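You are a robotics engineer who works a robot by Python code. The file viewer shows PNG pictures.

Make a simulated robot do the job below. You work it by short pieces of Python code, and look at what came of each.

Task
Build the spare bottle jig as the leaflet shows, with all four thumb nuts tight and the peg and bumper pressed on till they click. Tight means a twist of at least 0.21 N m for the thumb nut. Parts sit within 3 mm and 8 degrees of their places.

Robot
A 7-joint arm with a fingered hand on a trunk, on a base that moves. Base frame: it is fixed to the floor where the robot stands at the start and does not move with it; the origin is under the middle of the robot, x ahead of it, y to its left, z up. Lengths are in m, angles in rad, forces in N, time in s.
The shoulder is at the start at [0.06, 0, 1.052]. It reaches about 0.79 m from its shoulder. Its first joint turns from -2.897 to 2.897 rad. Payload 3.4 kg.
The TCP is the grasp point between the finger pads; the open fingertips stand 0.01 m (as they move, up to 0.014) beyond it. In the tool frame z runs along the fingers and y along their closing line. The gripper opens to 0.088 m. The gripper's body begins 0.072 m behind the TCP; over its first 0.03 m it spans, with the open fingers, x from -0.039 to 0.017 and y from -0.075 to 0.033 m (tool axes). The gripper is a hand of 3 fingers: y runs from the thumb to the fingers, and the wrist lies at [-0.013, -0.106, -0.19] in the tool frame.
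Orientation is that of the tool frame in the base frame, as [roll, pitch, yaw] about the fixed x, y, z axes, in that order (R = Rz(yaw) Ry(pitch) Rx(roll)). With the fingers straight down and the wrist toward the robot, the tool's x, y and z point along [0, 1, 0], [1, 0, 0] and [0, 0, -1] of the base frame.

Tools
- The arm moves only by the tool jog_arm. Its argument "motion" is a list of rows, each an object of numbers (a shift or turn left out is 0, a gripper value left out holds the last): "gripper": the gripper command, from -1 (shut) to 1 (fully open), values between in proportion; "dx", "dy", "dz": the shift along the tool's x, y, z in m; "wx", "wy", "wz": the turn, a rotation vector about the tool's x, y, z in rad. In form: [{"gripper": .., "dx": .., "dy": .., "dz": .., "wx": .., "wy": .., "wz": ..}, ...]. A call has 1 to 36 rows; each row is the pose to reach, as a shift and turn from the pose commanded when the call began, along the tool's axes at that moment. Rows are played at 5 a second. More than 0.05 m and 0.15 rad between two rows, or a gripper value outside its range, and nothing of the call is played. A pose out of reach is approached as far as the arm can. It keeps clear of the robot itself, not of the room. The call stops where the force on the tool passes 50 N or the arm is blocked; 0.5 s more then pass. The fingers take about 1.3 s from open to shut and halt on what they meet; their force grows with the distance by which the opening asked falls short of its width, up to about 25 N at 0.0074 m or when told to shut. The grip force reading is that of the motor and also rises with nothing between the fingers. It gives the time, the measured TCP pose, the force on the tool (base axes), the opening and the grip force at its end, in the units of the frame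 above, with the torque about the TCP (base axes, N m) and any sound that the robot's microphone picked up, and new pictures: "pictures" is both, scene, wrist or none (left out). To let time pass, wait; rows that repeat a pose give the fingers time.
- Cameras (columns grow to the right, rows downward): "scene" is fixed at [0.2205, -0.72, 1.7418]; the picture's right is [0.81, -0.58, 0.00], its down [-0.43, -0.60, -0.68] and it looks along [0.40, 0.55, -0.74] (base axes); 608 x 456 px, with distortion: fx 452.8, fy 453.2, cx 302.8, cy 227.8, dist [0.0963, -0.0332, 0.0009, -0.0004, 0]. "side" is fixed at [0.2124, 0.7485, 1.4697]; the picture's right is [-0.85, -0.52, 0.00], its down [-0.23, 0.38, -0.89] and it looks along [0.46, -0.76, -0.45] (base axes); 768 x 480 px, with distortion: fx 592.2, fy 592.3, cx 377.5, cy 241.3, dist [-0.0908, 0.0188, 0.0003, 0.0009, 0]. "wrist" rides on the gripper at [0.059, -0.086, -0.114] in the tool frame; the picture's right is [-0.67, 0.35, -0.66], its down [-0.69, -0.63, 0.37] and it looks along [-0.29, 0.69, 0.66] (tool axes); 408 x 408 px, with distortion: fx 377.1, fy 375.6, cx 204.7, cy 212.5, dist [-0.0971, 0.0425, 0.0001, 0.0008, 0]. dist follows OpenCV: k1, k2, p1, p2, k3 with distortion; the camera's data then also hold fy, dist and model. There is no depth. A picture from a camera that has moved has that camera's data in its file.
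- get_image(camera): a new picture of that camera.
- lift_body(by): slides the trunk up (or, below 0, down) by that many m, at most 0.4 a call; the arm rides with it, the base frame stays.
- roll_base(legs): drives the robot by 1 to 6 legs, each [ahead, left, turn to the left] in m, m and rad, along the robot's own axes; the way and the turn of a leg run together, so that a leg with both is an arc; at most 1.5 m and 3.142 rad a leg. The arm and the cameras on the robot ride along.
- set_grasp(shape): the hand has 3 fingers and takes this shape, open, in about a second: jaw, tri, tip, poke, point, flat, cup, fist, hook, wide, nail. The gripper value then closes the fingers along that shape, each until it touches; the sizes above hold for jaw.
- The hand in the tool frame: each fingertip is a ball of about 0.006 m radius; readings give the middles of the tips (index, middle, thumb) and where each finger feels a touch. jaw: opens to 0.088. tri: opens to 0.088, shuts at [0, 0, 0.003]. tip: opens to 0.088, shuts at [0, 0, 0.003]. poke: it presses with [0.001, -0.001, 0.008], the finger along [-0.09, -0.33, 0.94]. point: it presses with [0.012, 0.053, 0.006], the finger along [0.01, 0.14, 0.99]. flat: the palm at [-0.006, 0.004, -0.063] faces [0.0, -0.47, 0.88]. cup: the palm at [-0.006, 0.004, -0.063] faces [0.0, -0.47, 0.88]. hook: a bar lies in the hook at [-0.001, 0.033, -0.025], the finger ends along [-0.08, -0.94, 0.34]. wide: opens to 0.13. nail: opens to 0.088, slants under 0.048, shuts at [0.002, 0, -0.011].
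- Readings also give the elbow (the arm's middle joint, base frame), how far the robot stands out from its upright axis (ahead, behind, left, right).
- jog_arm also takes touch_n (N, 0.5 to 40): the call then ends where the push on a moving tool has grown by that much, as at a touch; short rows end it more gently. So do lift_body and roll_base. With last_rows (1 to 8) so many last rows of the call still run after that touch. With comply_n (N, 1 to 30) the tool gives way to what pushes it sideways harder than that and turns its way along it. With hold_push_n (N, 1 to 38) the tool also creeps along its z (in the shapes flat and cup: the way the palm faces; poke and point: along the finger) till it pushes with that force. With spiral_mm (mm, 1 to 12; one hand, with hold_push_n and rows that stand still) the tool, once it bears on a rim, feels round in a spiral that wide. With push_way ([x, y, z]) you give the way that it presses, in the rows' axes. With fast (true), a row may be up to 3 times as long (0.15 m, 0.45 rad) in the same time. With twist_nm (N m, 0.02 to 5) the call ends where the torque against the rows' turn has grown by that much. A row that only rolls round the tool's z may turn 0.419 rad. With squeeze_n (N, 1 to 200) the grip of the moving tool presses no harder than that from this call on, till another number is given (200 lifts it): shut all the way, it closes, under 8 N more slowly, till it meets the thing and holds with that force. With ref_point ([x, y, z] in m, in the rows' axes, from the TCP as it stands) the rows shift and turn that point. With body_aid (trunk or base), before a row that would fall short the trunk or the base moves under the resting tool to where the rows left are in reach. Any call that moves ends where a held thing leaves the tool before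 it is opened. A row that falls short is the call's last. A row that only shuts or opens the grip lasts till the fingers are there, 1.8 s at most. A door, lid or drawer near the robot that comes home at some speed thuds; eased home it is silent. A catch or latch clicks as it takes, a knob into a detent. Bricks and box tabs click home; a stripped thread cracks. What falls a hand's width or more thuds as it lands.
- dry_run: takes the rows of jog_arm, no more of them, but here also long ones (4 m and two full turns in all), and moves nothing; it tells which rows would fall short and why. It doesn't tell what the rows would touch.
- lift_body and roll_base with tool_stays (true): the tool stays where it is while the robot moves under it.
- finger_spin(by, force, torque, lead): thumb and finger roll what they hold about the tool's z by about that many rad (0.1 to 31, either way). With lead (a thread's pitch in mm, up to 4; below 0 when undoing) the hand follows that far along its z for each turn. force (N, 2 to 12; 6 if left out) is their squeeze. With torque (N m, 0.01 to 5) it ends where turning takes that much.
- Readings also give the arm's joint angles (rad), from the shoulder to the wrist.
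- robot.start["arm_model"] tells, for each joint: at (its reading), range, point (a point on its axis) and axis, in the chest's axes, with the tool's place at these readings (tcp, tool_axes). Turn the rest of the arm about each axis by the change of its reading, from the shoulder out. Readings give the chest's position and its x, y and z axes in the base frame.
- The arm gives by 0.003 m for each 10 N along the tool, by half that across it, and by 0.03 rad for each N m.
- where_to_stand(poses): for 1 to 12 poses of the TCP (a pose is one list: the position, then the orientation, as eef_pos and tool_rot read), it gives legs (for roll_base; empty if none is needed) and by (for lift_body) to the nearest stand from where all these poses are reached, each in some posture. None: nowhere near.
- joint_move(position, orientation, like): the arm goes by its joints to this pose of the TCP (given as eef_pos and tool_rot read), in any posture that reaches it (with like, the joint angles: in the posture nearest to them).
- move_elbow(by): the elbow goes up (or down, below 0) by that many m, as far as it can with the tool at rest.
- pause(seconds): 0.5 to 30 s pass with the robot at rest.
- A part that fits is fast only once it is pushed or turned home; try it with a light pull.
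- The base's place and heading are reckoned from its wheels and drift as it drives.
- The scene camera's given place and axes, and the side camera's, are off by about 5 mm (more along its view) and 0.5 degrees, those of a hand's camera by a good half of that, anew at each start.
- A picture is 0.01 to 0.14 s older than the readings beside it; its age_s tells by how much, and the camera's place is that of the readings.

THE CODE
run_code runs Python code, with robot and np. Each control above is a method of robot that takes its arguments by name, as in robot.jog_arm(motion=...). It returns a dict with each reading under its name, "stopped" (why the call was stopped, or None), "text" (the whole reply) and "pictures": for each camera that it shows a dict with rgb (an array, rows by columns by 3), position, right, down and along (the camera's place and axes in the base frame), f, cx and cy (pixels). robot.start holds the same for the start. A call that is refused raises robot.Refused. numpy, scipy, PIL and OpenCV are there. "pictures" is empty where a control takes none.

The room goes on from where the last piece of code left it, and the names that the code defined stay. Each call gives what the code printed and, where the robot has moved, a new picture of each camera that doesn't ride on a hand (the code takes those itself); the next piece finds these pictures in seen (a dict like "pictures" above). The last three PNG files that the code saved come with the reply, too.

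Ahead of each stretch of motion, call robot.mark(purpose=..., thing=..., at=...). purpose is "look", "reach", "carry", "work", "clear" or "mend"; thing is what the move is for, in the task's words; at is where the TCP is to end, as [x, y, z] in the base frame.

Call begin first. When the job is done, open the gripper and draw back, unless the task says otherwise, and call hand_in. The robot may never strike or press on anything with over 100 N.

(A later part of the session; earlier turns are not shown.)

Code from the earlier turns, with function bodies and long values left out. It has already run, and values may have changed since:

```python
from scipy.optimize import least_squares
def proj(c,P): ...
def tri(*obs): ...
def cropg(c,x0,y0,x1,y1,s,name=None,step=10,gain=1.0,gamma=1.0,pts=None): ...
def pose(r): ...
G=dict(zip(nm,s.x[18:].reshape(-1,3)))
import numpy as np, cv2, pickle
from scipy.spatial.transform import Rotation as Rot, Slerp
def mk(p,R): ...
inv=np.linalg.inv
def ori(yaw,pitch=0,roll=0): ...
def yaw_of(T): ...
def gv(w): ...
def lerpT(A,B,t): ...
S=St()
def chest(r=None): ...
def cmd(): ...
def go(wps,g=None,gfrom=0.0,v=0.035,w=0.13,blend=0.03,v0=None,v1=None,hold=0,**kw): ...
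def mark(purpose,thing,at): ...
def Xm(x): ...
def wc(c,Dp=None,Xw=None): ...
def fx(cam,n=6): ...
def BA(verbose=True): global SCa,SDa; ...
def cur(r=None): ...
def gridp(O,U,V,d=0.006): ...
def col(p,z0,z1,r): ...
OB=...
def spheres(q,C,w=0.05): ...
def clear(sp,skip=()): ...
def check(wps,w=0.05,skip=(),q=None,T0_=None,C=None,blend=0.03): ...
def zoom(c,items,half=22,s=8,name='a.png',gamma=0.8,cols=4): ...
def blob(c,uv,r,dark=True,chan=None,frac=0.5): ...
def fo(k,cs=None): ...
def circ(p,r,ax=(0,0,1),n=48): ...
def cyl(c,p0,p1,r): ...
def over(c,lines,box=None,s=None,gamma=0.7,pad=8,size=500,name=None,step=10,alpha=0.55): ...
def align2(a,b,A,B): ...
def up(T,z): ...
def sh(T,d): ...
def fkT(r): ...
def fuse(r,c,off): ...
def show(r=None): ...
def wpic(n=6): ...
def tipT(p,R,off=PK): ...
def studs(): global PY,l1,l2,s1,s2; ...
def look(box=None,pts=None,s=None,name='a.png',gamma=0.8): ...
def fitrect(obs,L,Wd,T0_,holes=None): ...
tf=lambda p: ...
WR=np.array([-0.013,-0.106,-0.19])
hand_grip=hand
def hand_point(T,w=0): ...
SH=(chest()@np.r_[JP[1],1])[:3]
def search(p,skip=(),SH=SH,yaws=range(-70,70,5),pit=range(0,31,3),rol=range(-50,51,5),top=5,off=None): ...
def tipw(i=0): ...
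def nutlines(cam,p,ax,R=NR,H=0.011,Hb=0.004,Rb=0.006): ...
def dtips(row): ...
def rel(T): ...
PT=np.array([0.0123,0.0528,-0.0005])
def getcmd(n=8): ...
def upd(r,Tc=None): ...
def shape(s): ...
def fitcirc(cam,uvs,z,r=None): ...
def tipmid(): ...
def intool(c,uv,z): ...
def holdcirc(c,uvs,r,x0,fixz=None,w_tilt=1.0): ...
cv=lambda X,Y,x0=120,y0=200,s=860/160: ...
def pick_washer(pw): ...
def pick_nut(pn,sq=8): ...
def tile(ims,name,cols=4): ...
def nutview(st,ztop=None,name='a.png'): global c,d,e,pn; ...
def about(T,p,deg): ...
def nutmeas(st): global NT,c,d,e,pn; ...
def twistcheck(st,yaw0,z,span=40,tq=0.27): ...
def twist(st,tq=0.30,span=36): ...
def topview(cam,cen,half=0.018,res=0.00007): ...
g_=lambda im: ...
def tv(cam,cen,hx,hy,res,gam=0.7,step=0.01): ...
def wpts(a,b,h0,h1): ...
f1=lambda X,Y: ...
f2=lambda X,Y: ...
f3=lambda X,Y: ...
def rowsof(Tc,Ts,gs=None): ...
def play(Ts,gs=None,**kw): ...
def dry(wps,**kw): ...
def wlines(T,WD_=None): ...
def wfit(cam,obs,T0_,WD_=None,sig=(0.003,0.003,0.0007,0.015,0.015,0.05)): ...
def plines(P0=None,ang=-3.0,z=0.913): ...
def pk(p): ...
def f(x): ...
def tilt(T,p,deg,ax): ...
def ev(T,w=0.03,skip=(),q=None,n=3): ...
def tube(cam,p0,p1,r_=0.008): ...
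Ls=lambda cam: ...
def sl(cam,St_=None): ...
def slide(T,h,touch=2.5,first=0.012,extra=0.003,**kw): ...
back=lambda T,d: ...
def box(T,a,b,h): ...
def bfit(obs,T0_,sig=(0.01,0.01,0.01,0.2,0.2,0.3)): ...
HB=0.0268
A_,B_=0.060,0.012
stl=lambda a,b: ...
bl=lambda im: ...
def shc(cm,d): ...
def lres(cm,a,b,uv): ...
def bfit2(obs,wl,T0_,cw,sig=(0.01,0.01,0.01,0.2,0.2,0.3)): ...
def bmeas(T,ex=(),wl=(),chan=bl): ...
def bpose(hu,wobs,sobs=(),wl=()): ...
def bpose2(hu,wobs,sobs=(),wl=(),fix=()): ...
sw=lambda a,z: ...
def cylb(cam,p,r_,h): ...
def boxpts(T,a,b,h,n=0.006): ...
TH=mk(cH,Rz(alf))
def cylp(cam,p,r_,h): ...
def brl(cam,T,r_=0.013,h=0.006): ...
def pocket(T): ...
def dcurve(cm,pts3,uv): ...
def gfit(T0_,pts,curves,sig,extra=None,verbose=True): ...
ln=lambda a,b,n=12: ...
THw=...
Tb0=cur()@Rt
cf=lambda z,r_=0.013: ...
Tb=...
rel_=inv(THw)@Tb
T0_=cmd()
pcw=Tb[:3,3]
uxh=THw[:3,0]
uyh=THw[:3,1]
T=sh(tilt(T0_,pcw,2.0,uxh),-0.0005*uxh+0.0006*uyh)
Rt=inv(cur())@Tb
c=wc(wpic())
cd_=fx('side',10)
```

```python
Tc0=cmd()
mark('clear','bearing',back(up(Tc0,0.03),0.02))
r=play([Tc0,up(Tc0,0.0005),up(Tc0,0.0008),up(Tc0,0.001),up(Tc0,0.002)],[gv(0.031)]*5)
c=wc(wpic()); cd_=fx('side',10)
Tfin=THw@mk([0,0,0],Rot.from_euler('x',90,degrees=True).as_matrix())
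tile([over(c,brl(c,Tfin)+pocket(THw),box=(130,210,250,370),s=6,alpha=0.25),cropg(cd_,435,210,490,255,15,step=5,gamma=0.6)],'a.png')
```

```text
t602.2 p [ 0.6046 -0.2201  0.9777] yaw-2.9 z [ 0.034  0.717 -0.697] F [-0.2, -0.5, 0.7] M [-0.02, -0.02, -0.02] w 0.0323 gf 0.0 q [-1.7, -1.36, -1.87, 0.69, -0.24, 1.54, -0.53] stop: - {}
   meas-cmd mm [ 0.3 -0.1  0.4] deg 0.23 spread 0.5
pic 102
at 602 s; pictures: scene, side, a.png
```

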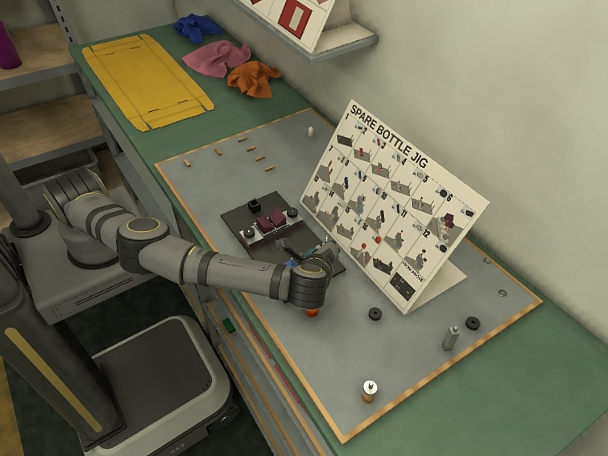

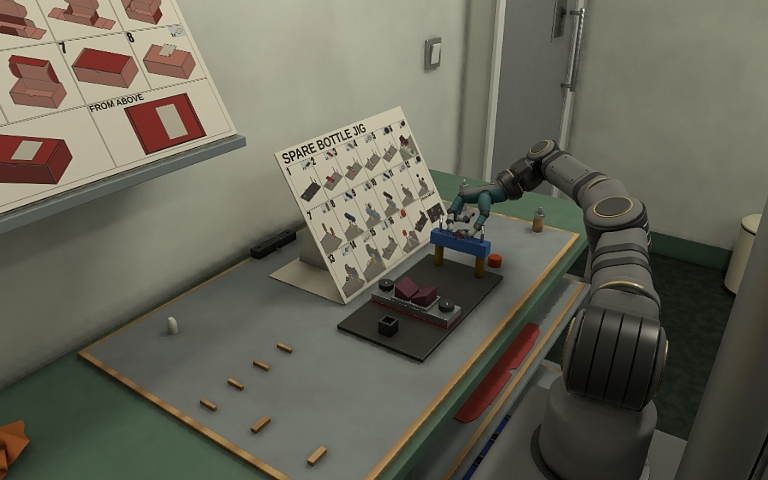

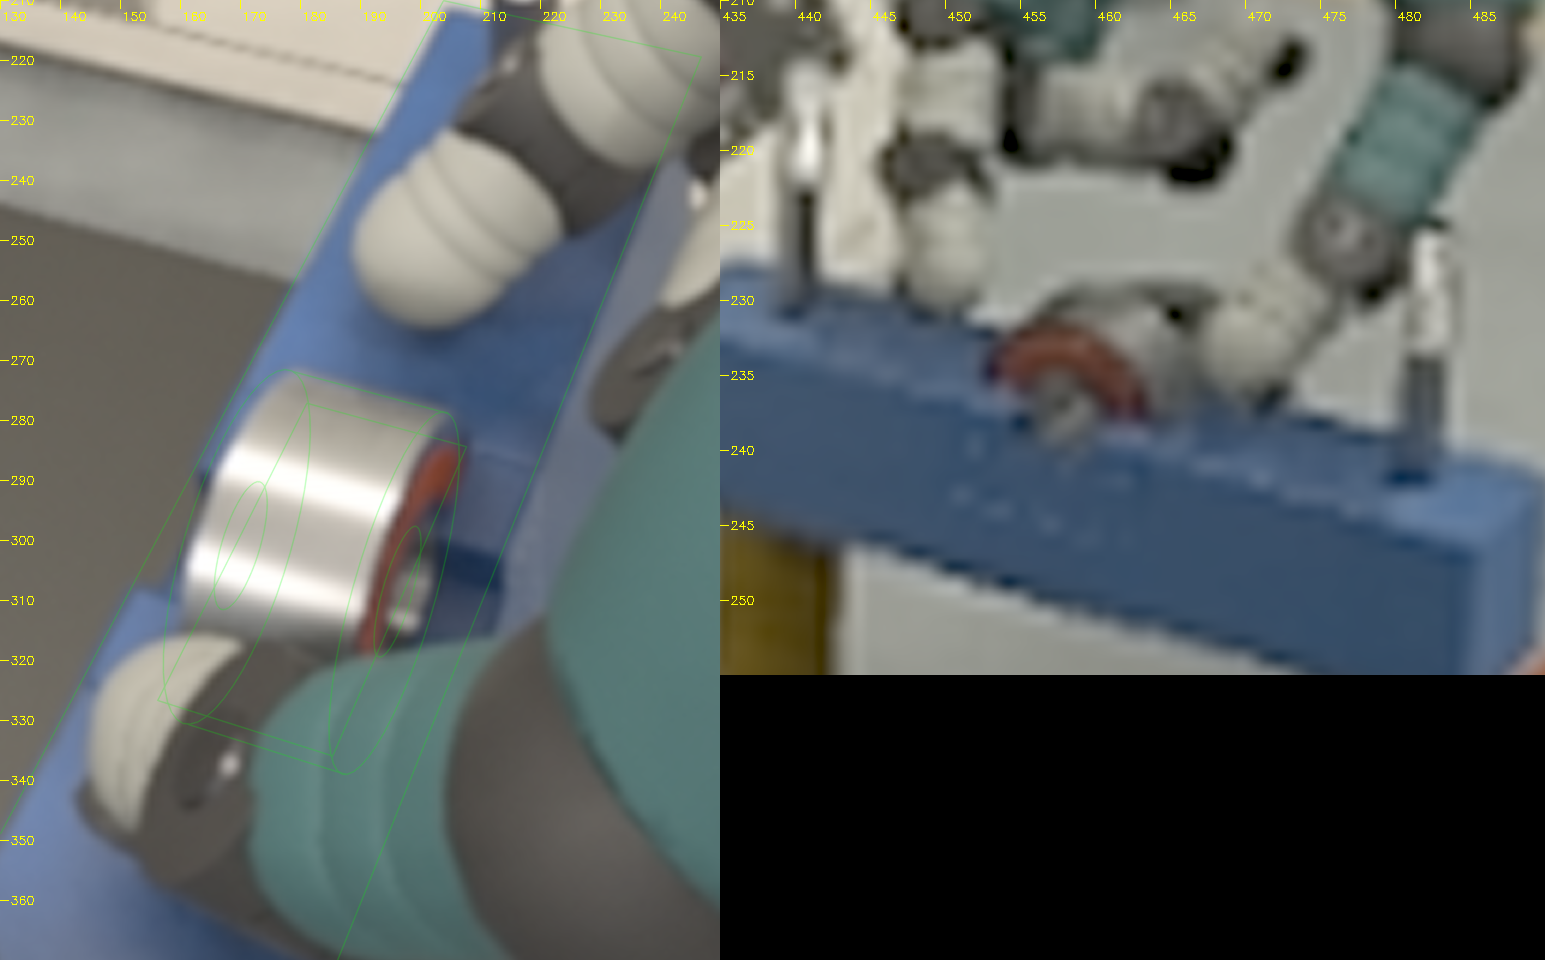

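```python
print(PT,SH,chest()[:3,3])
cs=fx('scene',10)
c86=wc(86)
h1,e=tri((c86,np.array([343.8,106.6])),(cd_,blob(cd_,proj(cd_,G['caph1'])[0],2.0)[0])); print(h1,e,G['caph1'])
zoom(cd_,[('h1',proj(cd_,G['caph1'])[0]),('h2',proj(cd_,np.array([0.9905,-0.1565,0.9]))[0])],half=25,s=14,gamma=0.45)
hand=hand_point
pT=np.array([0.9954,-0.0674,0.9045])
out=search(pT,skip=('cap',),yaws=range(-100,0,5),pit=range(0,40,3),rol=range(-20,71,5),top=12)
```

```text
[ 0.0123  0.0528 -0.0005] [0.2543 0.147  1.0515] [0.194  0.1486 1.0527]
[ 1.0008 -0.0721  0.8967] [array([0.2, 0.1]), array([-0.1,  0.1])] [ 0.9956 -0.0675  0.8999]
(np.float64(0.0105), -35, 33, -10, np.float64(0.561), [(0.011, 'table', 'mDIP'), (0.023, 'wall', 'iDIP'), (0.028, 'leaf', 'wrist')])
(np.float64(0.0104), -30, 30, -15, np.float64(0.561), [(0.016, 'table', 'mDIP'), (0.022, 'leaf', 'wrist'), (0.022, 'wall', 'iDIP')])
(np.float64(0.01), -80, 6, 50, np.float64(0.562), [(0.01, 'table', 'mPIP'), (0.023, 'leaf', 'wrist'), (0.028, 'wall', 'iDIP')])
(0.0095, -50, 27, 10, np.float64(0.561), [(0.011, 'table', 'mDIP'), (0.019, 'leaf', 'wrist'), (0.023, 'wall', 'iDIP')])
(0.0095, -25, 30, -20, np.float64(0.559), [(0.012, 'table', 'cam'), (0.019, 'leaf', 'wrist'), (0.022, 'wall', 'iDIP')])
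(0.009, -80, 3, 50, np.float64(0.562), [(0.011, 'table', 'mPIP'), (0.018, 'leaf', 'wrist'), (0.027, 'wall', 'iDIP')])
(np.float64(0.009), -70, 15, 35, np.float64(0.563), [(0.011, 'table', 'mDIP'), (0.019, 'leaf', 'wrist'), (0.025, 'wall', 'iDIP')])
(0.009, -55, 27, 15, np.float64(0.562), [(0.009, 'table', 'mDIP'), (0.023, 'wall', 'iDIP'), (0.025, 'leaf', 'wrist')])
(0.009, -45, 30, 5, np.float64(0.558), [(0.01, 'table', 'mDIP'), (0.018, 'leaf', 'wrist'), (0.023, 'wall', 'iDIP')])
(np.float64(0.0089), -40, 33, -5, np.float64(0.563), [(0.01, 'table', 'mDIP'), (0.023, 'wall', 'iDIP'), (0.032, 'leaf', 'wrist')])
(np.float64(0.0087), -35, 30, -10, np.float64(0.563), [(0.014, 'table', 'mDIP'), (0.022, 'wall', 'iDIP'), (0.025, 'leaf', 'wrist')])
(0.0085, -25, 27, -20, np.float64(0.562), [(0.017, 'leaf', 'wrist'), (0.018, 'table', 'thIP'), (0.022, 'wall', 'iDIP')])
at 602 s; pictures: a.png
```

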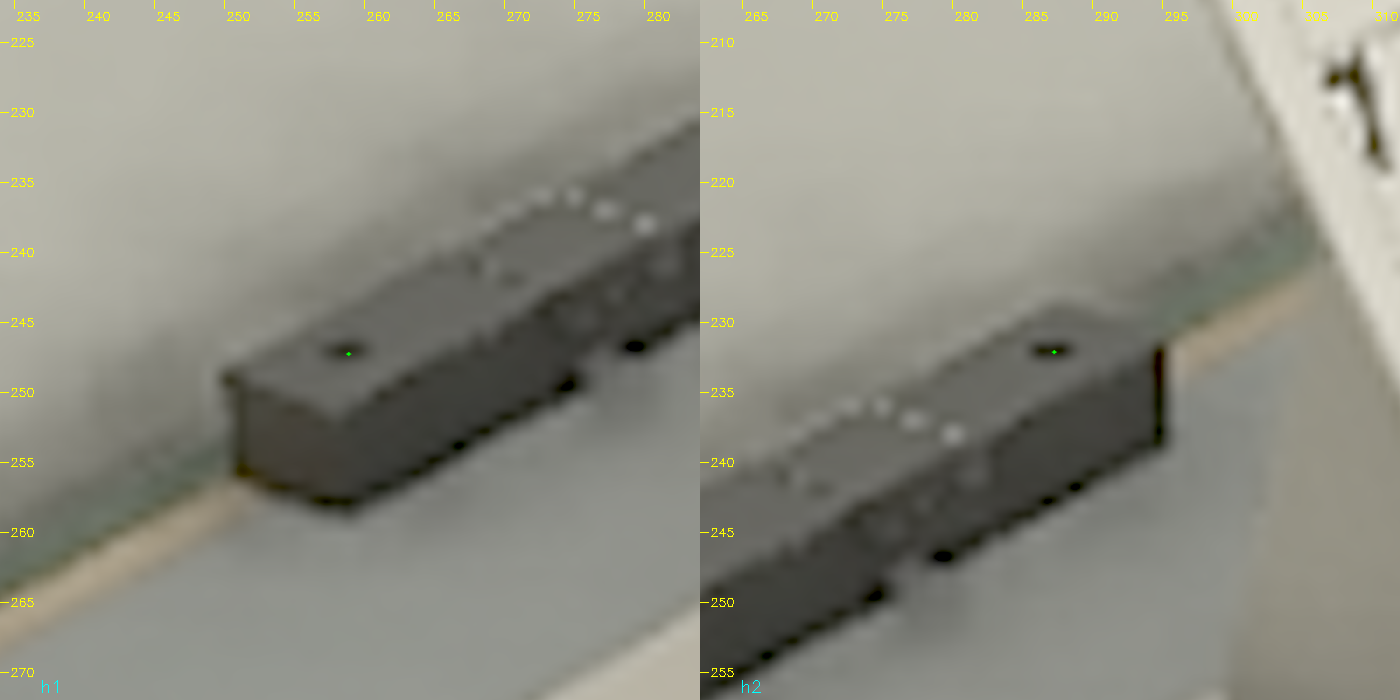

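```python
for i,l in enumerate(S.log):
    if l.get('shape')=='point':
        T=pose(l); ti=(T@np.r_[l['fingertips'][0],1])[:3]
        print(i,'t%.0f'%l['time_s'],ti.round(4),'yaw%.0f'%yaw_of(T),'z',T[:3,2].round(2),'F',l['wrist_force'],'tip',l['fingertips'][0],(l['stopped'] or '')[:30], 'w',l['grip_width'])
```

```text
28 t69 [0.8147 0.1802 0.9844] yaw-0 z [ 0.08 -0.   -1.  ] F [-1.0, -0.5, -0.2] tip [0.0116, 0.0545, -0.0005]  w 0.0
29 t73 [0.9517 0.3215 0.9101] yaw10 z [ 0.14  0.02 -0.99] F [1.2, -0.4, -0.2] tip [0.0126, 0.0527, -0.0004]  w 0.0
30 t75 [0.954  0.3206 0.8974] yaw10 z [ 0.14  0.02 -0.99] F [-0.6, 0.0, 1.5] tip [0.0126, 0.0527, -0.0004] stopped in row 9: the force on w 0.0
31 t79 [0.8858 0.2387 0.8827] yaw10 z [ 0.14  0.02 -0.99] F [0.1, 0.6, 1.2] tip [0.0119, 0.0536, -0.0001]  w 0.0
32 t80 [0.8821 0.2392 0.9325] yaw10 z [ 0.14  0.02 -0.99] F [-0.2, -0.4, 0.9] tip [0.0122, 0.0519, 0.0002]  w 0.0803
42 t102 [0.8711 0.2833 0.962 ] yaw15 z [ 0.21 -0.12 -0.97] F [-0.2, 0.0, -0.7] tip [0.0123, 0.0537, -0.001]  w 0.0001
43 t105 [1.0091 0.3029 0.8983] yaw15 z [ 0.29 -0.11 -0.95] F [-1.0, -0.2, -0.3] tip [0.0123, 0.0528, -0.0007]  w 0.0806
44 t107 [1.0107 0.3026 0.8856] yaw15 z [ 0.29 -0.11 -0.95] F [0.0, 0.0, 1.0] tip [0.0115, 0.0534, -0.0004] stopped in row 9: the force on w 0.0004
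45 t111 [0.9001 0.274  0.8823] yaw8 z [ 0.11  0.03 -0.99] F [9.7, 4.9, 14.2] tip [0.0134, 0.0553, -0.0017]  w 0.0004
46 t112 [0.8908 0.2689 0.8842] yaw8 z [ 0.11  0.03 -0.99] F [7.7, 2.3, 13.4] tip [0.0104, 0.0459, 0.0014]  w 0.0806
47 t114 [0.9881 0.2976 0.8855] yaw15 z [ 0.19 -0.08 -0.98] F [-2.0, -0.2, 5.0] tip [0.0113, 0.0529, -0.0013]  w 0.0806
48 t117 [0.9486 0.2923 0.8826] yaw15 z [ 0.19 -0.08 -0.98] F [3.1, 0.4, 4.7] tip [0.0108, 0.0525, -0.0001]  w 0.0806
49 t119 [0.9907 0.3002 0.8876] yaw15 z [ 0.18 -0.08 -0.98] F [0.6, 0.3, 0.0] tip [0.0115, 0.0522, -0.0004]  w 0.0806
50 t122 [0.9539 0.2945 0.8837] yaw15 z [ 0.19 -0.08 -0.98] F [1.3, 0.1, 5.4] tip [0.0113, 0.0523, -0.0004]  w 0.0806
51 t126 [0.8933 0.262  0.8843] yaw15 z [ 0.18 -0.08 -0.98] F [1.3, 1.3, 3.8] tip [0.0111, 0.0521, -0.0001]  w 0.0806
52 t128 [0.934  0.2887 0.888 ] yaw14 z [ 0.13 -0.02 -0.99] F [1.3, 0.4, -0.3] tip [0.0111, 0.0521, -0.0001]  w 0.0806
53 t132 [0.8971 0.2806 0.8833] yaw14 z [ 0.14 -0.02 -0.99] F [1.4, 0.2, 4.1] tip [0.012, 0.052, 0.0]  w 0.0
54 t133 [0.9426 0.3018 0.9226] yaw12 z [ 0.03  0.   -1.  ] F [-0.3, -0.3, -0.1] tip [0.0117, 0.0534, -0.0003]  w 0.0
at 602 s; pictures: none, as the robot has not moved
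```

```python
from scipy.interpolate import CubicSpline
OB['rests']=np.array([[x+dx,y,0.888] for x,y in((0.745,0.16),(0.745,0.215),(0.745,0.27),(0.745,0.33),(0.56,0.32),(0.66,0.32)) for dx in np.arange(-0.016,0.017,0.004)])
OB['foot']=np.array([[x,y,0.881] for x in np.arange(0.74,0.9236,0.008) for y in np.arange(-0.2,-0.01,0.008)])
kn=np.array([[0.9956,-0.0675],[0.9935,-0.02],[0.982,0.03],[0.957,0.075],[0.92,0.112],[0.878,0.138]])
sarc=np.r_[0,np.cumsum(np.linalg.norm(np.diff(kn,axis=0),axis=1))]; spl=CubicSpline(sarc,kn,bc_type='natural'); ss=np.arange(0,sarc[-1],0.004); path=spl(ss); print(len(path),sarc[-1])
# trailing of the cap
u=np.array([-0.052,-0.998]); cen_=[]
for i in range(1,len(path)):
    tail=path[i-1]+u*0.068; u=tail-path[i]; u/=np.linalg.norm(u); cen_.append(np.r_[path[i]+u*0.045,np.degrees(np.arctan2(-u[1],-u[0])),path[i]+u*0.105])
print(np.array(cen_)[9::10].round(3),np.round(cen_[-1],3))
def spt(T):
    w=T[:3,:3]@WR+T[:3,3]; L=np.linalg.norm(w-SH); f=T[:3,:3]@(WR+0.07*np.array([0,0.6025,0.798]))+T[:3,3]; u=(SH-w)/L
    return hand_point(T)+[(w,0.052,'wrist'),(f,0.042,'flange'),((w+f)/2,0.042,'flange')]+[(w+u*t,0.045,'fore') for t in (0.04,0.08,0.12)],L
for o in((-35,33,-10),(-30,30,-15),(-35,30,-10),(-40,30,0),(-40,27,-2),(-50,27,10),(-45,27,3),(-70,15,35)):
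    R=ori(*o); best={}
    for p in path[::3]:
        sp,L=spt(tipT(np.r_[p,0.9025],R,PT))
        for d,k,n in clear(sp,skip=('cap',)):
            if k not in best or d<best[k][0]: best[k]=(d,k,n)
    sp,L=spt(tipT(np.r_[path[0],0.9025],R,PT)); cc=[x for x in clear(sp[1:]) if x[1]=='cap']
    print(o,'L%.3f'%L,'finger deg %.0f'%np.degrees(np.arccos(-(R@[0.01,0.14,0.99])[2])),sorted(best.values())[:5],cc)
```

```text
64 0.25205226484446075
[[  0.994  -0.073  89.266   0.993  -0.133]
 [  0.991  -0.033  93.851   0.995  -0.093]
 [  0.982   0.005 101.586   0.994  -0.054]
 [  0.967   0.041 111.476   0.989  -0.015]
 [  0.946   0.072 122.308   0.978   0.022]
 [  0.919   0.099 133.139   0.96    0.055]] [  0.91    0.107 135.88    0.953   0.065]
(-35, 33, -10) L0.561 finger deg 42 [(0.009, 'table', 'mDIP'), (0.012, 'rests', 'cam'), (0.018, 'foot', 'mDIP'), (0.023, 'wall', 'iDIP'), (0.028, 'leaf', 'wrist')] [(0.009, 'cap', 'thtip')]
(-30, 30, -15) L0.561 finger deg 41 [(0.014, 'table', 'mDIP'), (0.017, 'rests', 'cam'), (0.019, 'foot', 'mDIP'), (0.022, 'leaf', 'wrist'), (0.022, 'wall', 'iDIP')] [(0.009, 'cap', 'thtip')]
(-35, 30, -10) L0.563 finger deg 39 [(0.012, 'table', 'mDIP'), (0.02, 'foot', 'mDIP'), (0.02, 'rests', 'cam'), (0.022, 'wall', 'iDIP'), (0.026, 'leaf', 'wrist')] [(0.01, 'cap', 'thtip')]
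(-40, 30, 0) L0.557 finger deg 38 [(0.01, 'table', 'mDIP'), (0.014, 'leaf', 'wrist'), (0.018, 'foot', 'mDIP'), (0.023, 'wall', 'iDIP'), (0.028, 'rests', 'palm')] [(0.01, 'cap', 'thtip')]
(-40, 27, -2) L0.563 finger deg 35 [(0.013, 'table', 'mDIP'), (0.017, 'leaf', 'wrist'), (0.021, 'foot', 'mDIP'), (0.022, 'wall', 'iDIP'), (0.036, 'rests', 'palm')] [(0.011, 'cap', 'thtip')]
(-50, 27, 10) L0.562 finger deg 37 [(0.009, 'table', 'mDIP'), (0.019, 'leaf', 'wrist'), (0.02, 'foot', 'mDIP'), (0.023, 'wall', 'iDIP'), (0.03, 'rests', 'palm')] [(0.011, 'cap', 'thtip')]
(-45, 27, 3) L0.564 finger deg 35 [(0.012, 'table', 'mDIP'), (0.02, 'leaf', 'wrist'), (0.021, 'foot', 'mDIP'), (0.022, 'wall', 'iDIP'), (0.034, 'rests', 'palm')] [(0.011, 'cap', 'thtip')]
(-70, 15, 35) L0.563 finger deg 42 [(0.009, 'table', 'mDIP'), (0.019, 'leaf', 'wrist'), (0.025, 'wall', 'iDIP'), (0.027, 'foot', 'mDIP'), (0.031, 'rests', 'palm')] [(0.013, 'cap', 'thtip')]
at 602 s; pictures: none, as the robot has not moved
```

```python
RC=ori(-35,30,-10)
h1=np.array([0.9956,-0.0675,0.8999])
Th=tipT(h1+[0,0,0.0048+0.012],RC,PT)
Tv=tipT([0.86,0.04,0.945],ori(-33,26,-10),PT)
Tc0=cmd()
w1=[back(up(Tc0,0.035),0.02),mk([0.61,-0.15,1.06],ori(-15,0,18)),mk([0.66,0.02,1.02],ori(-28,10,-4)),Tv]
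hand=hand_grip; q=check(w1,0.034,skip=('housing',))
hand=hand_point
w2=[tipT([0.94,-0.02,0.935],RC,PT),Th]
q=check(w2,0,q=q,T0_=Tv); check([up(Th,-0.015)],0,q=q,T0_=Th,skip=('cap',))
dry(w1+w2+[up(Th,-0.015)])
```

```text
rows 18 ikerr 0.0000 q [-0.41  0.66 -0.38  1.75 -1.66  0.55  2.14] [(0.015, 'l2', 'finger', 0), (0.021, 'l1', 'thumb', 0), (0.027, 'leaf', 'finger', 14), (0.047, 'table', 'thumb', 17)]
rows 8 ikerr 0.0000 q [ 0.02  1.3  -0.17  0.67 -1.28  0.53  1.52] [(0.02, 'cap', 'iDIP', 7), (0.022, 'wall', 'iDIP', 7), (0.024, 'leaf', 'flange', 4), (0.027, 'table', 'mDIP', 7)]
rows 2 ikerr 0.0000 q [ 0.02  1.34 -0.19  0.64 -1.29  0.53  1.55] [(0.012, 'table', 'mDIP', 1), (0.019, 'foot', 'mDIP', 1), (0.022, 'wall', 'iDIP', 0), (0.025, 'leaf', 'wrist', 0)]
every row is in reach
fingertips at the last pose, as now bent (base frame): [[0.966, -0.064, 0.884], [0.932, -0.039, 0.91], [0.935, -0.043, 0.864]]
at 602 s; pictures: scene, side
```

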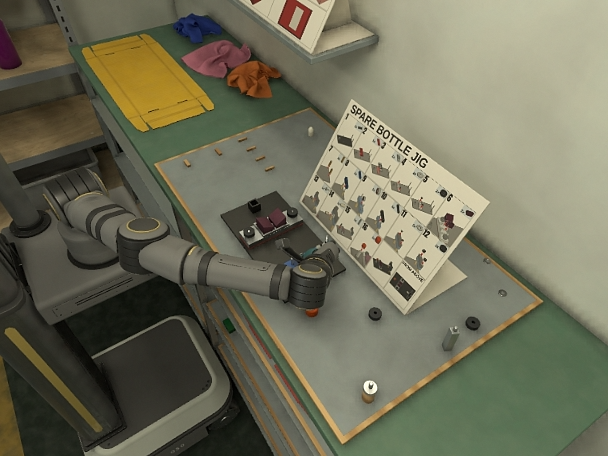

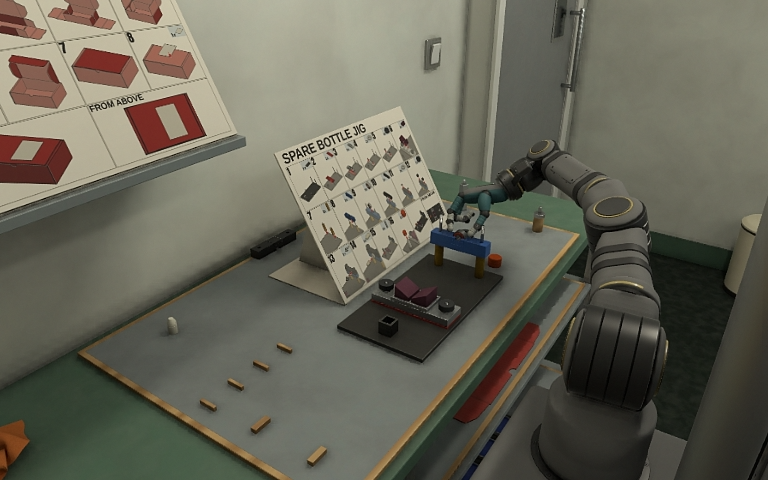

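```python
Tv=tipT([0.865,0.06,0.955],ori(-33,26,-10),PT)
w1=[back(up(Tc0,0.035),0.02),mk([0.605,-0.15,1.06],ori(-15,0,18)),mk([0.65,0.04,1.02],ori(-28,10,-4)),Tv]
hand=hand_grip; q=check(w1,0.034,skip=('housing',)); hand=hand_point
mark('reach','black cap',up(Th,-0.012))
r=go(w1,v0=0.010,v1=0.02,blend=0.025)
r=shape('point')
c=look(pts=np.array([h1,[0.9905,-0.1565,0.9]]),gamma=0.6)
cs=fx('scene',10); cd_=fx('side',10)
Tfin=TH@mk([0,0,-0.001],Rot.from_euler('x',90,degrees=True).as_matrix())
tile([over(cs,brl(cs,Tfin)+box(up(TH,-0.001),A_,B_,HB),size=700,alpha=0.25),over(cd_,brl(cd_,Tfin)+box(up(TH,-0.001),A_,B_,HB),size=700,alpha=0.25)],'b.png')
```

```text
rows 19 ikerr 0.0000 q [-0.28  0.62 -0.16  1.71 -1.65  0.67  2.05] [(0.015, 'l2', 'finger', 0), (0.021, 'l1', 'thumb', 0), (0.048, 'leaf', 'finger', 15), (0.057, 'table', 'thumb', 18)]
t607.1 p [0.8172 0.0766 0.9337] yaw-33.2 z [ 0.265 -0.379 -0.887] F [0.5, 1.0, 1.0] M [0.03, 0.03, 0.04] w 0.0324 gf 0.0 q [-0.3, 0.62, -0.19, 1.71, -1.64, 0.65, 2.05] stop: - {}
   meas-cmd mm [-0.6  0.7  0.5] deg 0.22 spread 0.5
t608.7 p [0.817  0.0758 0.9336] yaw-33.2 z [ 0.264 -0.38  -0.887] F [-0.4, 0.1, -0.5] M [0.0, 0.02, 0.01] w 0.0002 gf 0.1 q [-0.3, 0.62, -0.19, 1.71, -1.63, 0.65, 2.05] stop: - {}
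   meas-cmd mm [-0.8 -0.1  0.4] deg 0.27 spread 0.6
pic 103
at 609 s; pictures: scene, side, a.png, b.png
```

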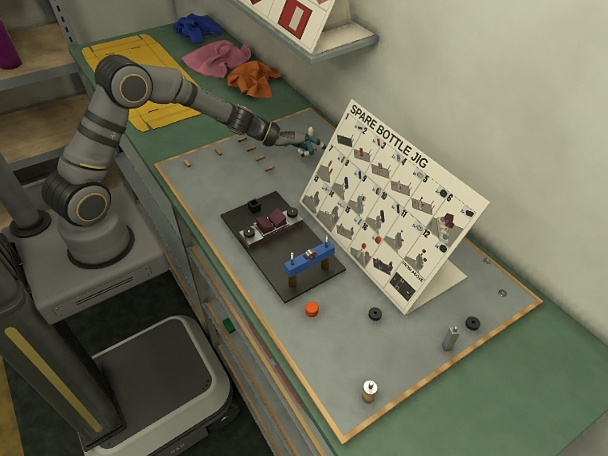

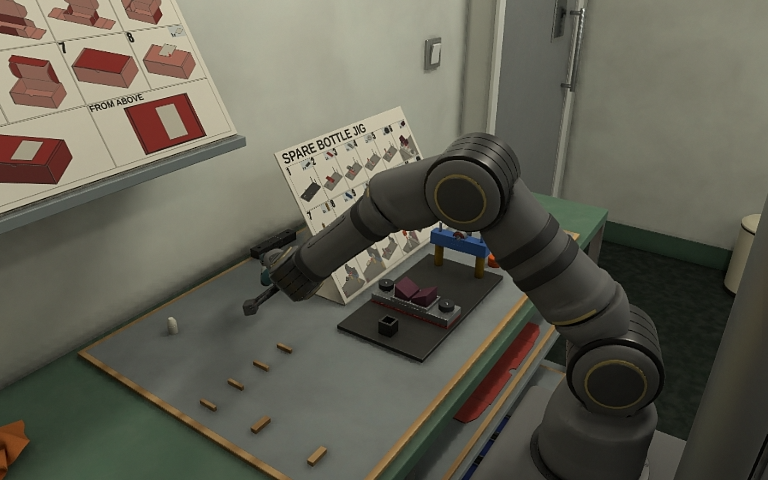

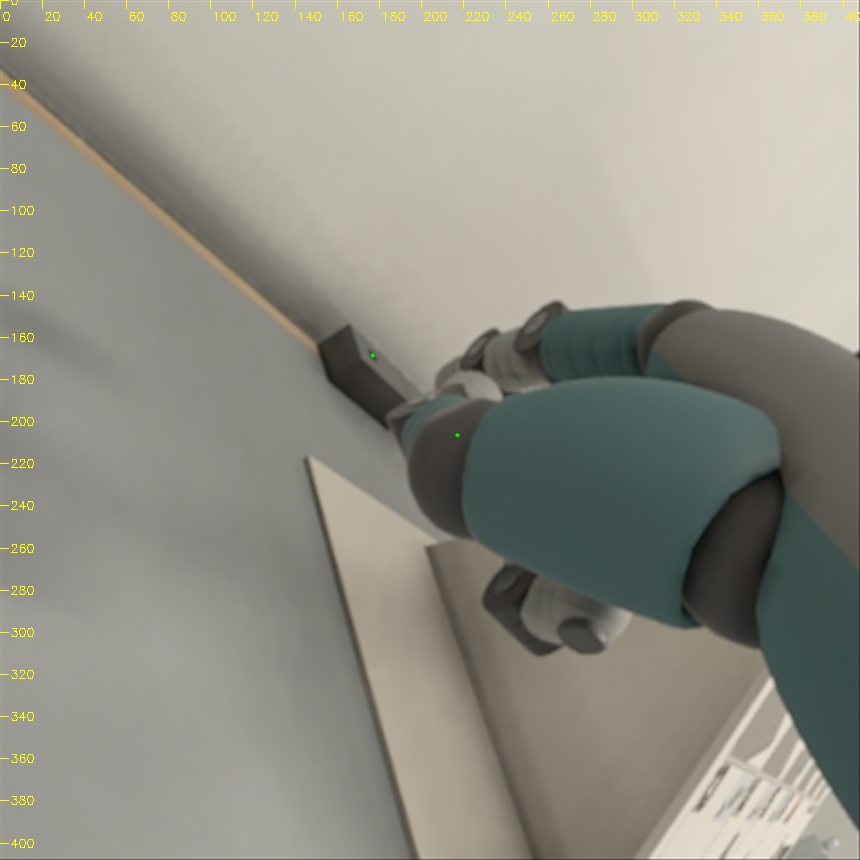

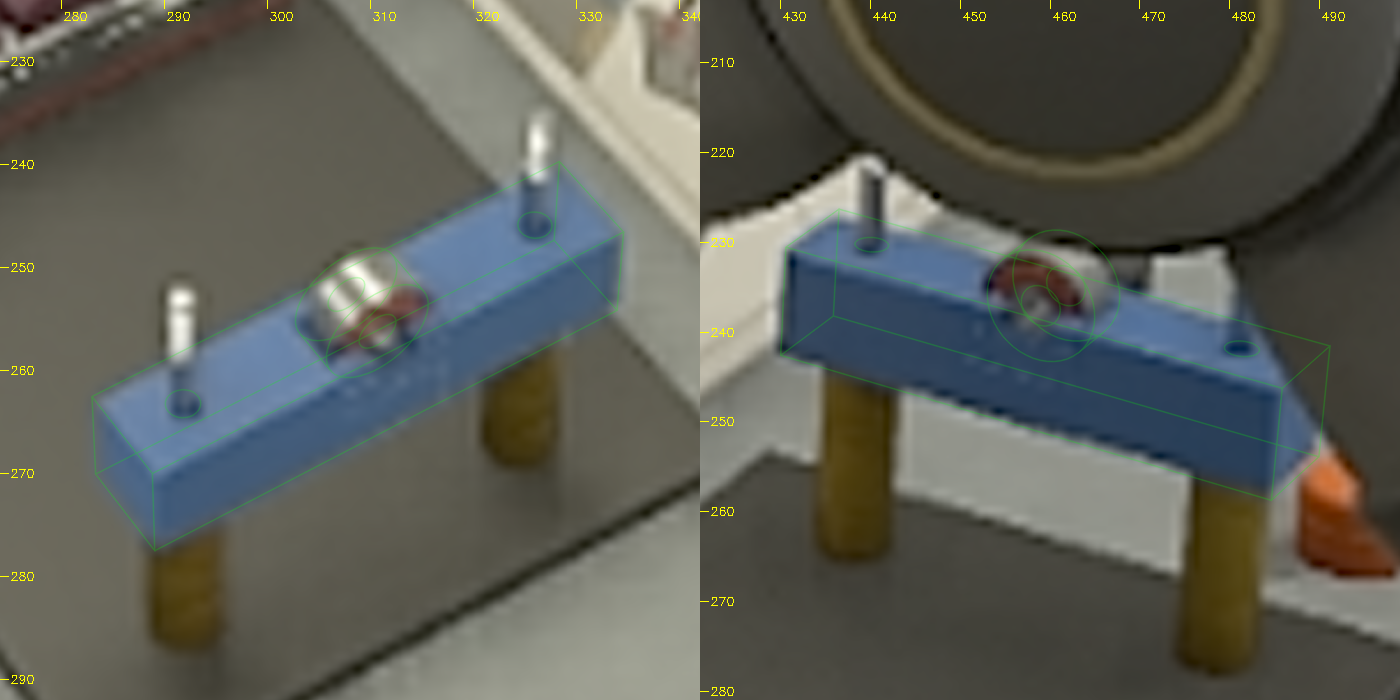

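```python
cropg(c,145,145,200,200,14,'b.png',step=5,gamma=0.5,pts=proj(c,h1))
w2=[tipT([0.94,-0.015,0.94],RC,PT),Th]
q=check(w2,0)
r=go(w2,v=0.018,w=0.06,v0=0.01,v1=0.005,touch_n=6)
print(tipw(0),r['fingertips'])
c=wc(wpic()); cd_=fx('side',10); cs=fx('scene',10)
tile([cropg(c,120,130,280,290,5,step=10,gamma=0.5,pts=proj(c,np.array([h1,tipw(0)]))),cropg(cd_,235,215,315,295,10,step=5,gamma=0.5,pts=proj(cd_,np.array([h1,tipw(0)])))],'a.png')
```

```text
rows 8 ikerr 0.0000 q [ 0.06  1.29 -0.09  0.68 -1.38  0.55  1.54] [(0.02, 'cap', 'iDIP', 7), (0.022, 'wall', 'iDIP', 7), (0.024, 'leaf', 'flange', 5), (0.027, 'table', 'mDIP', 7)]
t617.7 p [ 0.9495 -0.05    0.8905] yaw-34.9 z [ 0.305 -0.425 -0.852] F [0.0, -1.2, -0.5] M [-0.01, -0.02, 0.01] w 0.0002 gf 0.0 q [0.05, 1.3, -0.09, 0.68, -1.38, 0.55, 1.54] stop: - {}
   meas-cmd mm [-1.   0.8 -1.3] deg 0.15 spread 0.7
[ 0.9944 -0.0676  0.9148] [[0.0115, 0.0528, 0.0004], [-0.0082, -0.0062, -0.0476], [0.0158, 0.0265, -0.023]]
pic 104
at 618 s; pictures: scene, side, b.png, a.png
```

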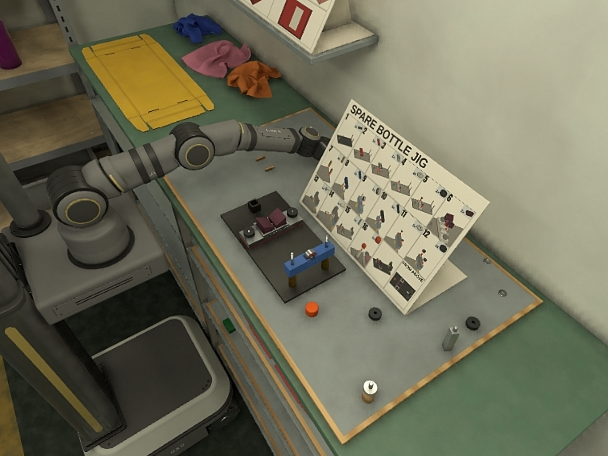

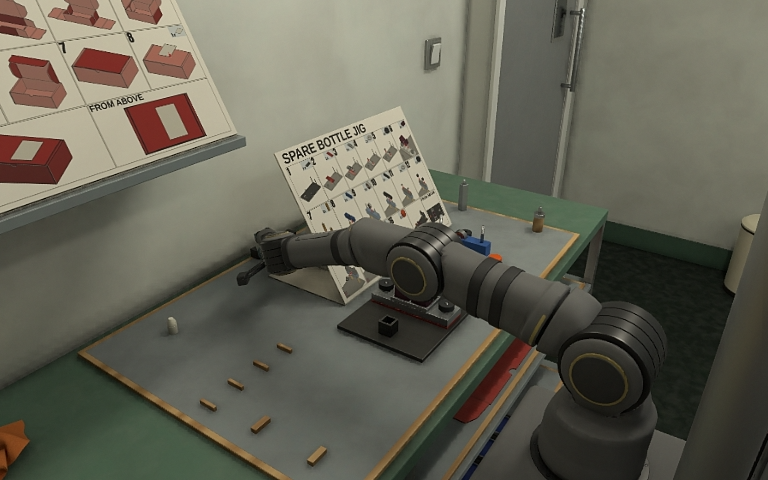

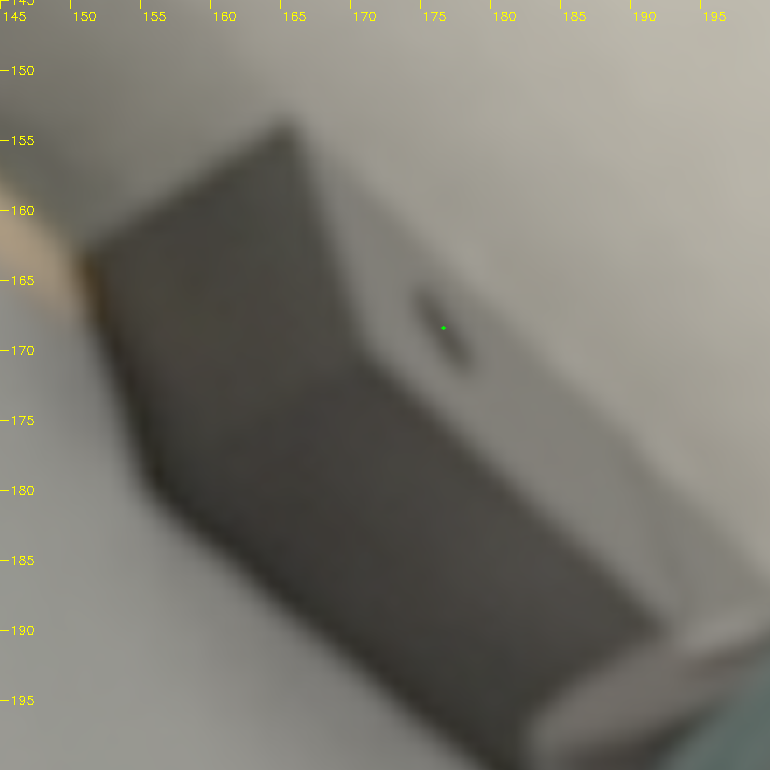

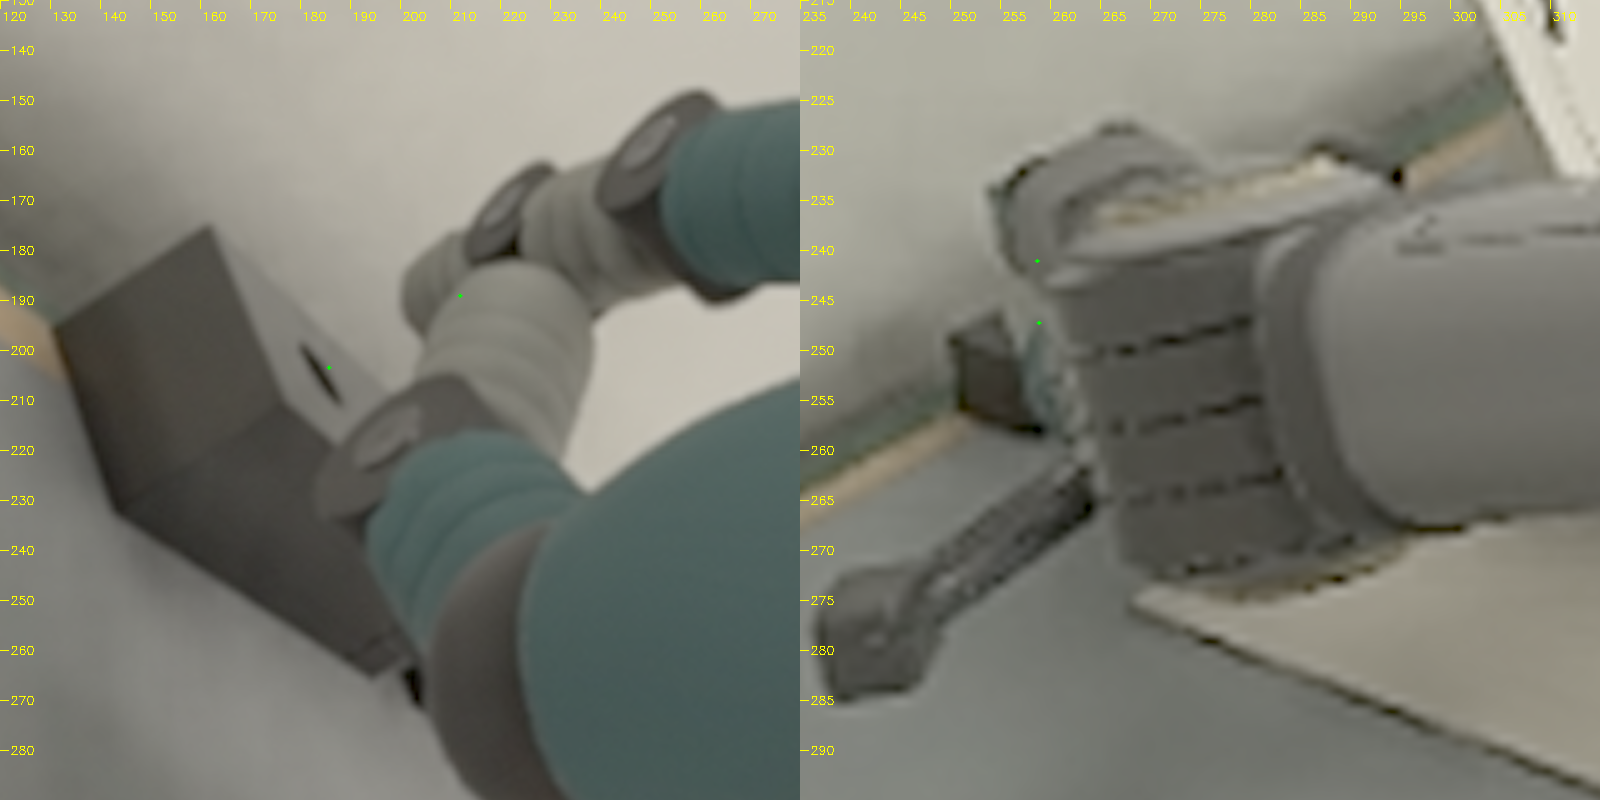

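```python
T=sh(cmd(),[0.0008,-0.0003,0])
r=play([up(T,-z) for z in (0.003,0.006,0.008,0.0095,0.011,0.0122,0.0134,0.0146,0.0158,0.017)],touch_n=3)
print(tipw(0),r['fingertips'],(cmd()@np.r_[PT,1])[:3])
c=wc(wpic())
cropg(c,140,140,260,260,7,'a.png',step=10,gamma=0.5,pts=proj(c,np.array([h1,tipw(0)])))
```

```text
t620.2 p [ 0.951  -0.0499  0.8759] yaw-35.0 z [ 0.308 -0.427 -0.85 ] F [-0.6, 0.3, 2.1] M [0.0, -0.09, -0.02] w 0.0002 gf 0.0 q [0.05, 1.35, -0.1, 0.62, -1.38, 0.55, 1.56] stop: - {'touch': [[0.0111, 0.0521, 0.0017], None, None]}
   meas-cmd mm [-0.2  1.2  1.2] deg 0.31 spread 0.8
[ 0.9954 -0.068   0.9022] [[0.0106, 0.0536, -0.001], [-0.0082, -0.0062, -0.0476], [0.0158, 0.0265, -0.023]] [ 0.9964 -0.0678  0.8997]
pic 105
at 620 s; pictures: scene, side, a.png
```

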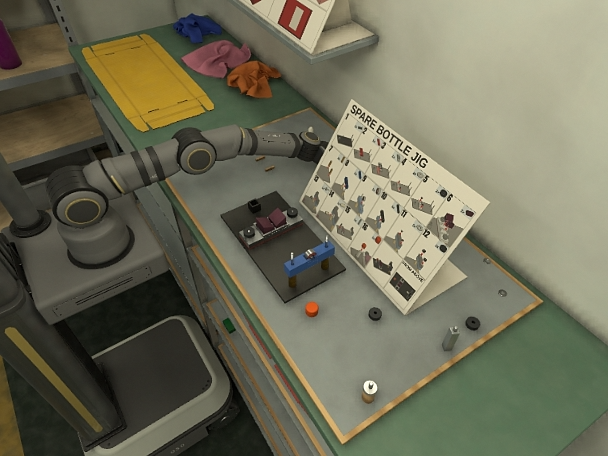

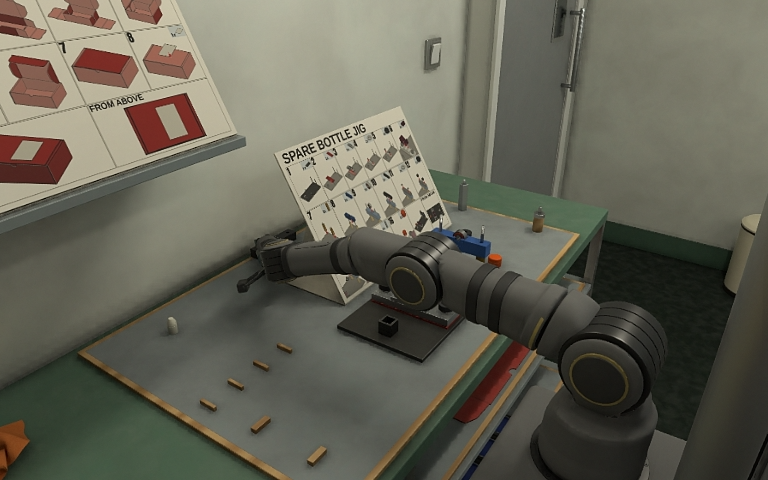

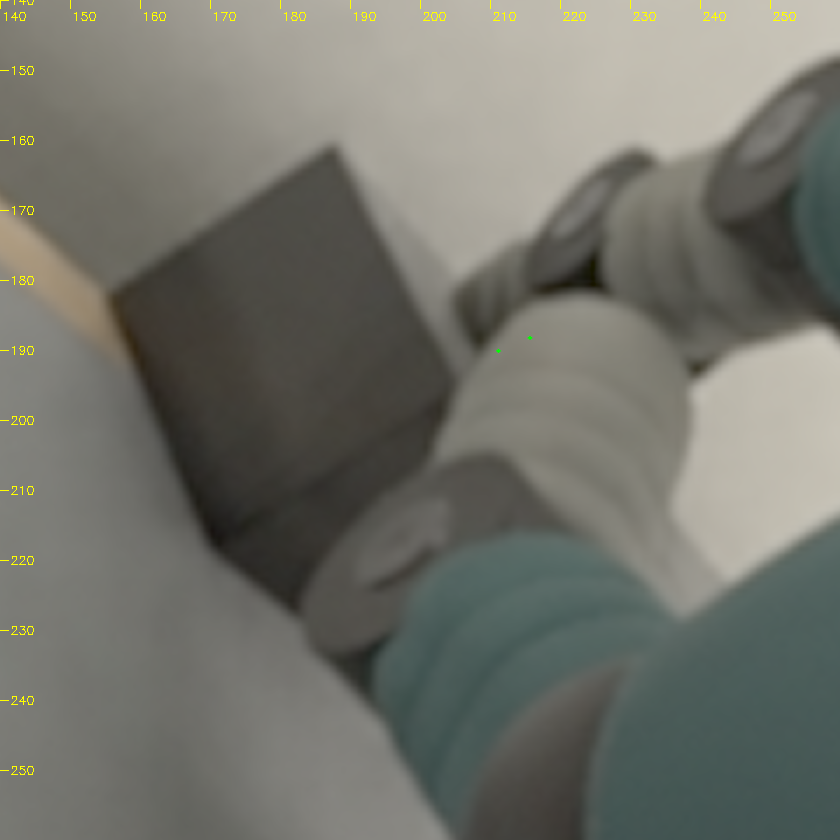

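```python
T0d=up(cmd(),-0.0018)
mark('carry','black cap',sh(T0d,np.r_[path[54]-path[0],0]))
dT_=lambda i: sh(T0d,np.r_[path[i]-path[0],0])
Ts=[T0d,lerpT(dT_(0),dT_(1),0.4)]+[dT_(i) for i in range(1,14)]
r=play(Ts)
print(tipw(0),r['fingertips'])
c=wc(wpic()); cd_=fx('side',6)
tile([cropg(c,140,140,260,260,6,step=10,gamma=0.5,pts=proj(c,np.array([tipw(0)]))),cropg(cd_,200,215,315,305,7,step=10,gamma=0.5)],'a.png')
```

```text
t623.6 p [ 0.9485 -0.0019  0.8765] yaw-35.5 z [ 0.312 -0.431 -0.847] F [0.7, -4.8, 5.3] M [-0.04, -0.25, -0.19] w 0.0806 gf 0.1 q [-0.06, 1.3, -0.14, 0.73, -1.4, 0.62, 1.67] stop: - {'touch': [[0.0126, 0.0493, 0.0028], None, None]}
   meas-cmd mm [-0.2 -2.7  3.6] deg 0.86 spread 0.6
[ 0.9922 -0.0201  0.9019] [[0.0107, 0.0527, 0.0], [-0.0082, -0.0062, -0.0476], [0.0158, 0.0265, -0.023]]
pic 106
at 624 s; pictures: scene, side, a.png
```

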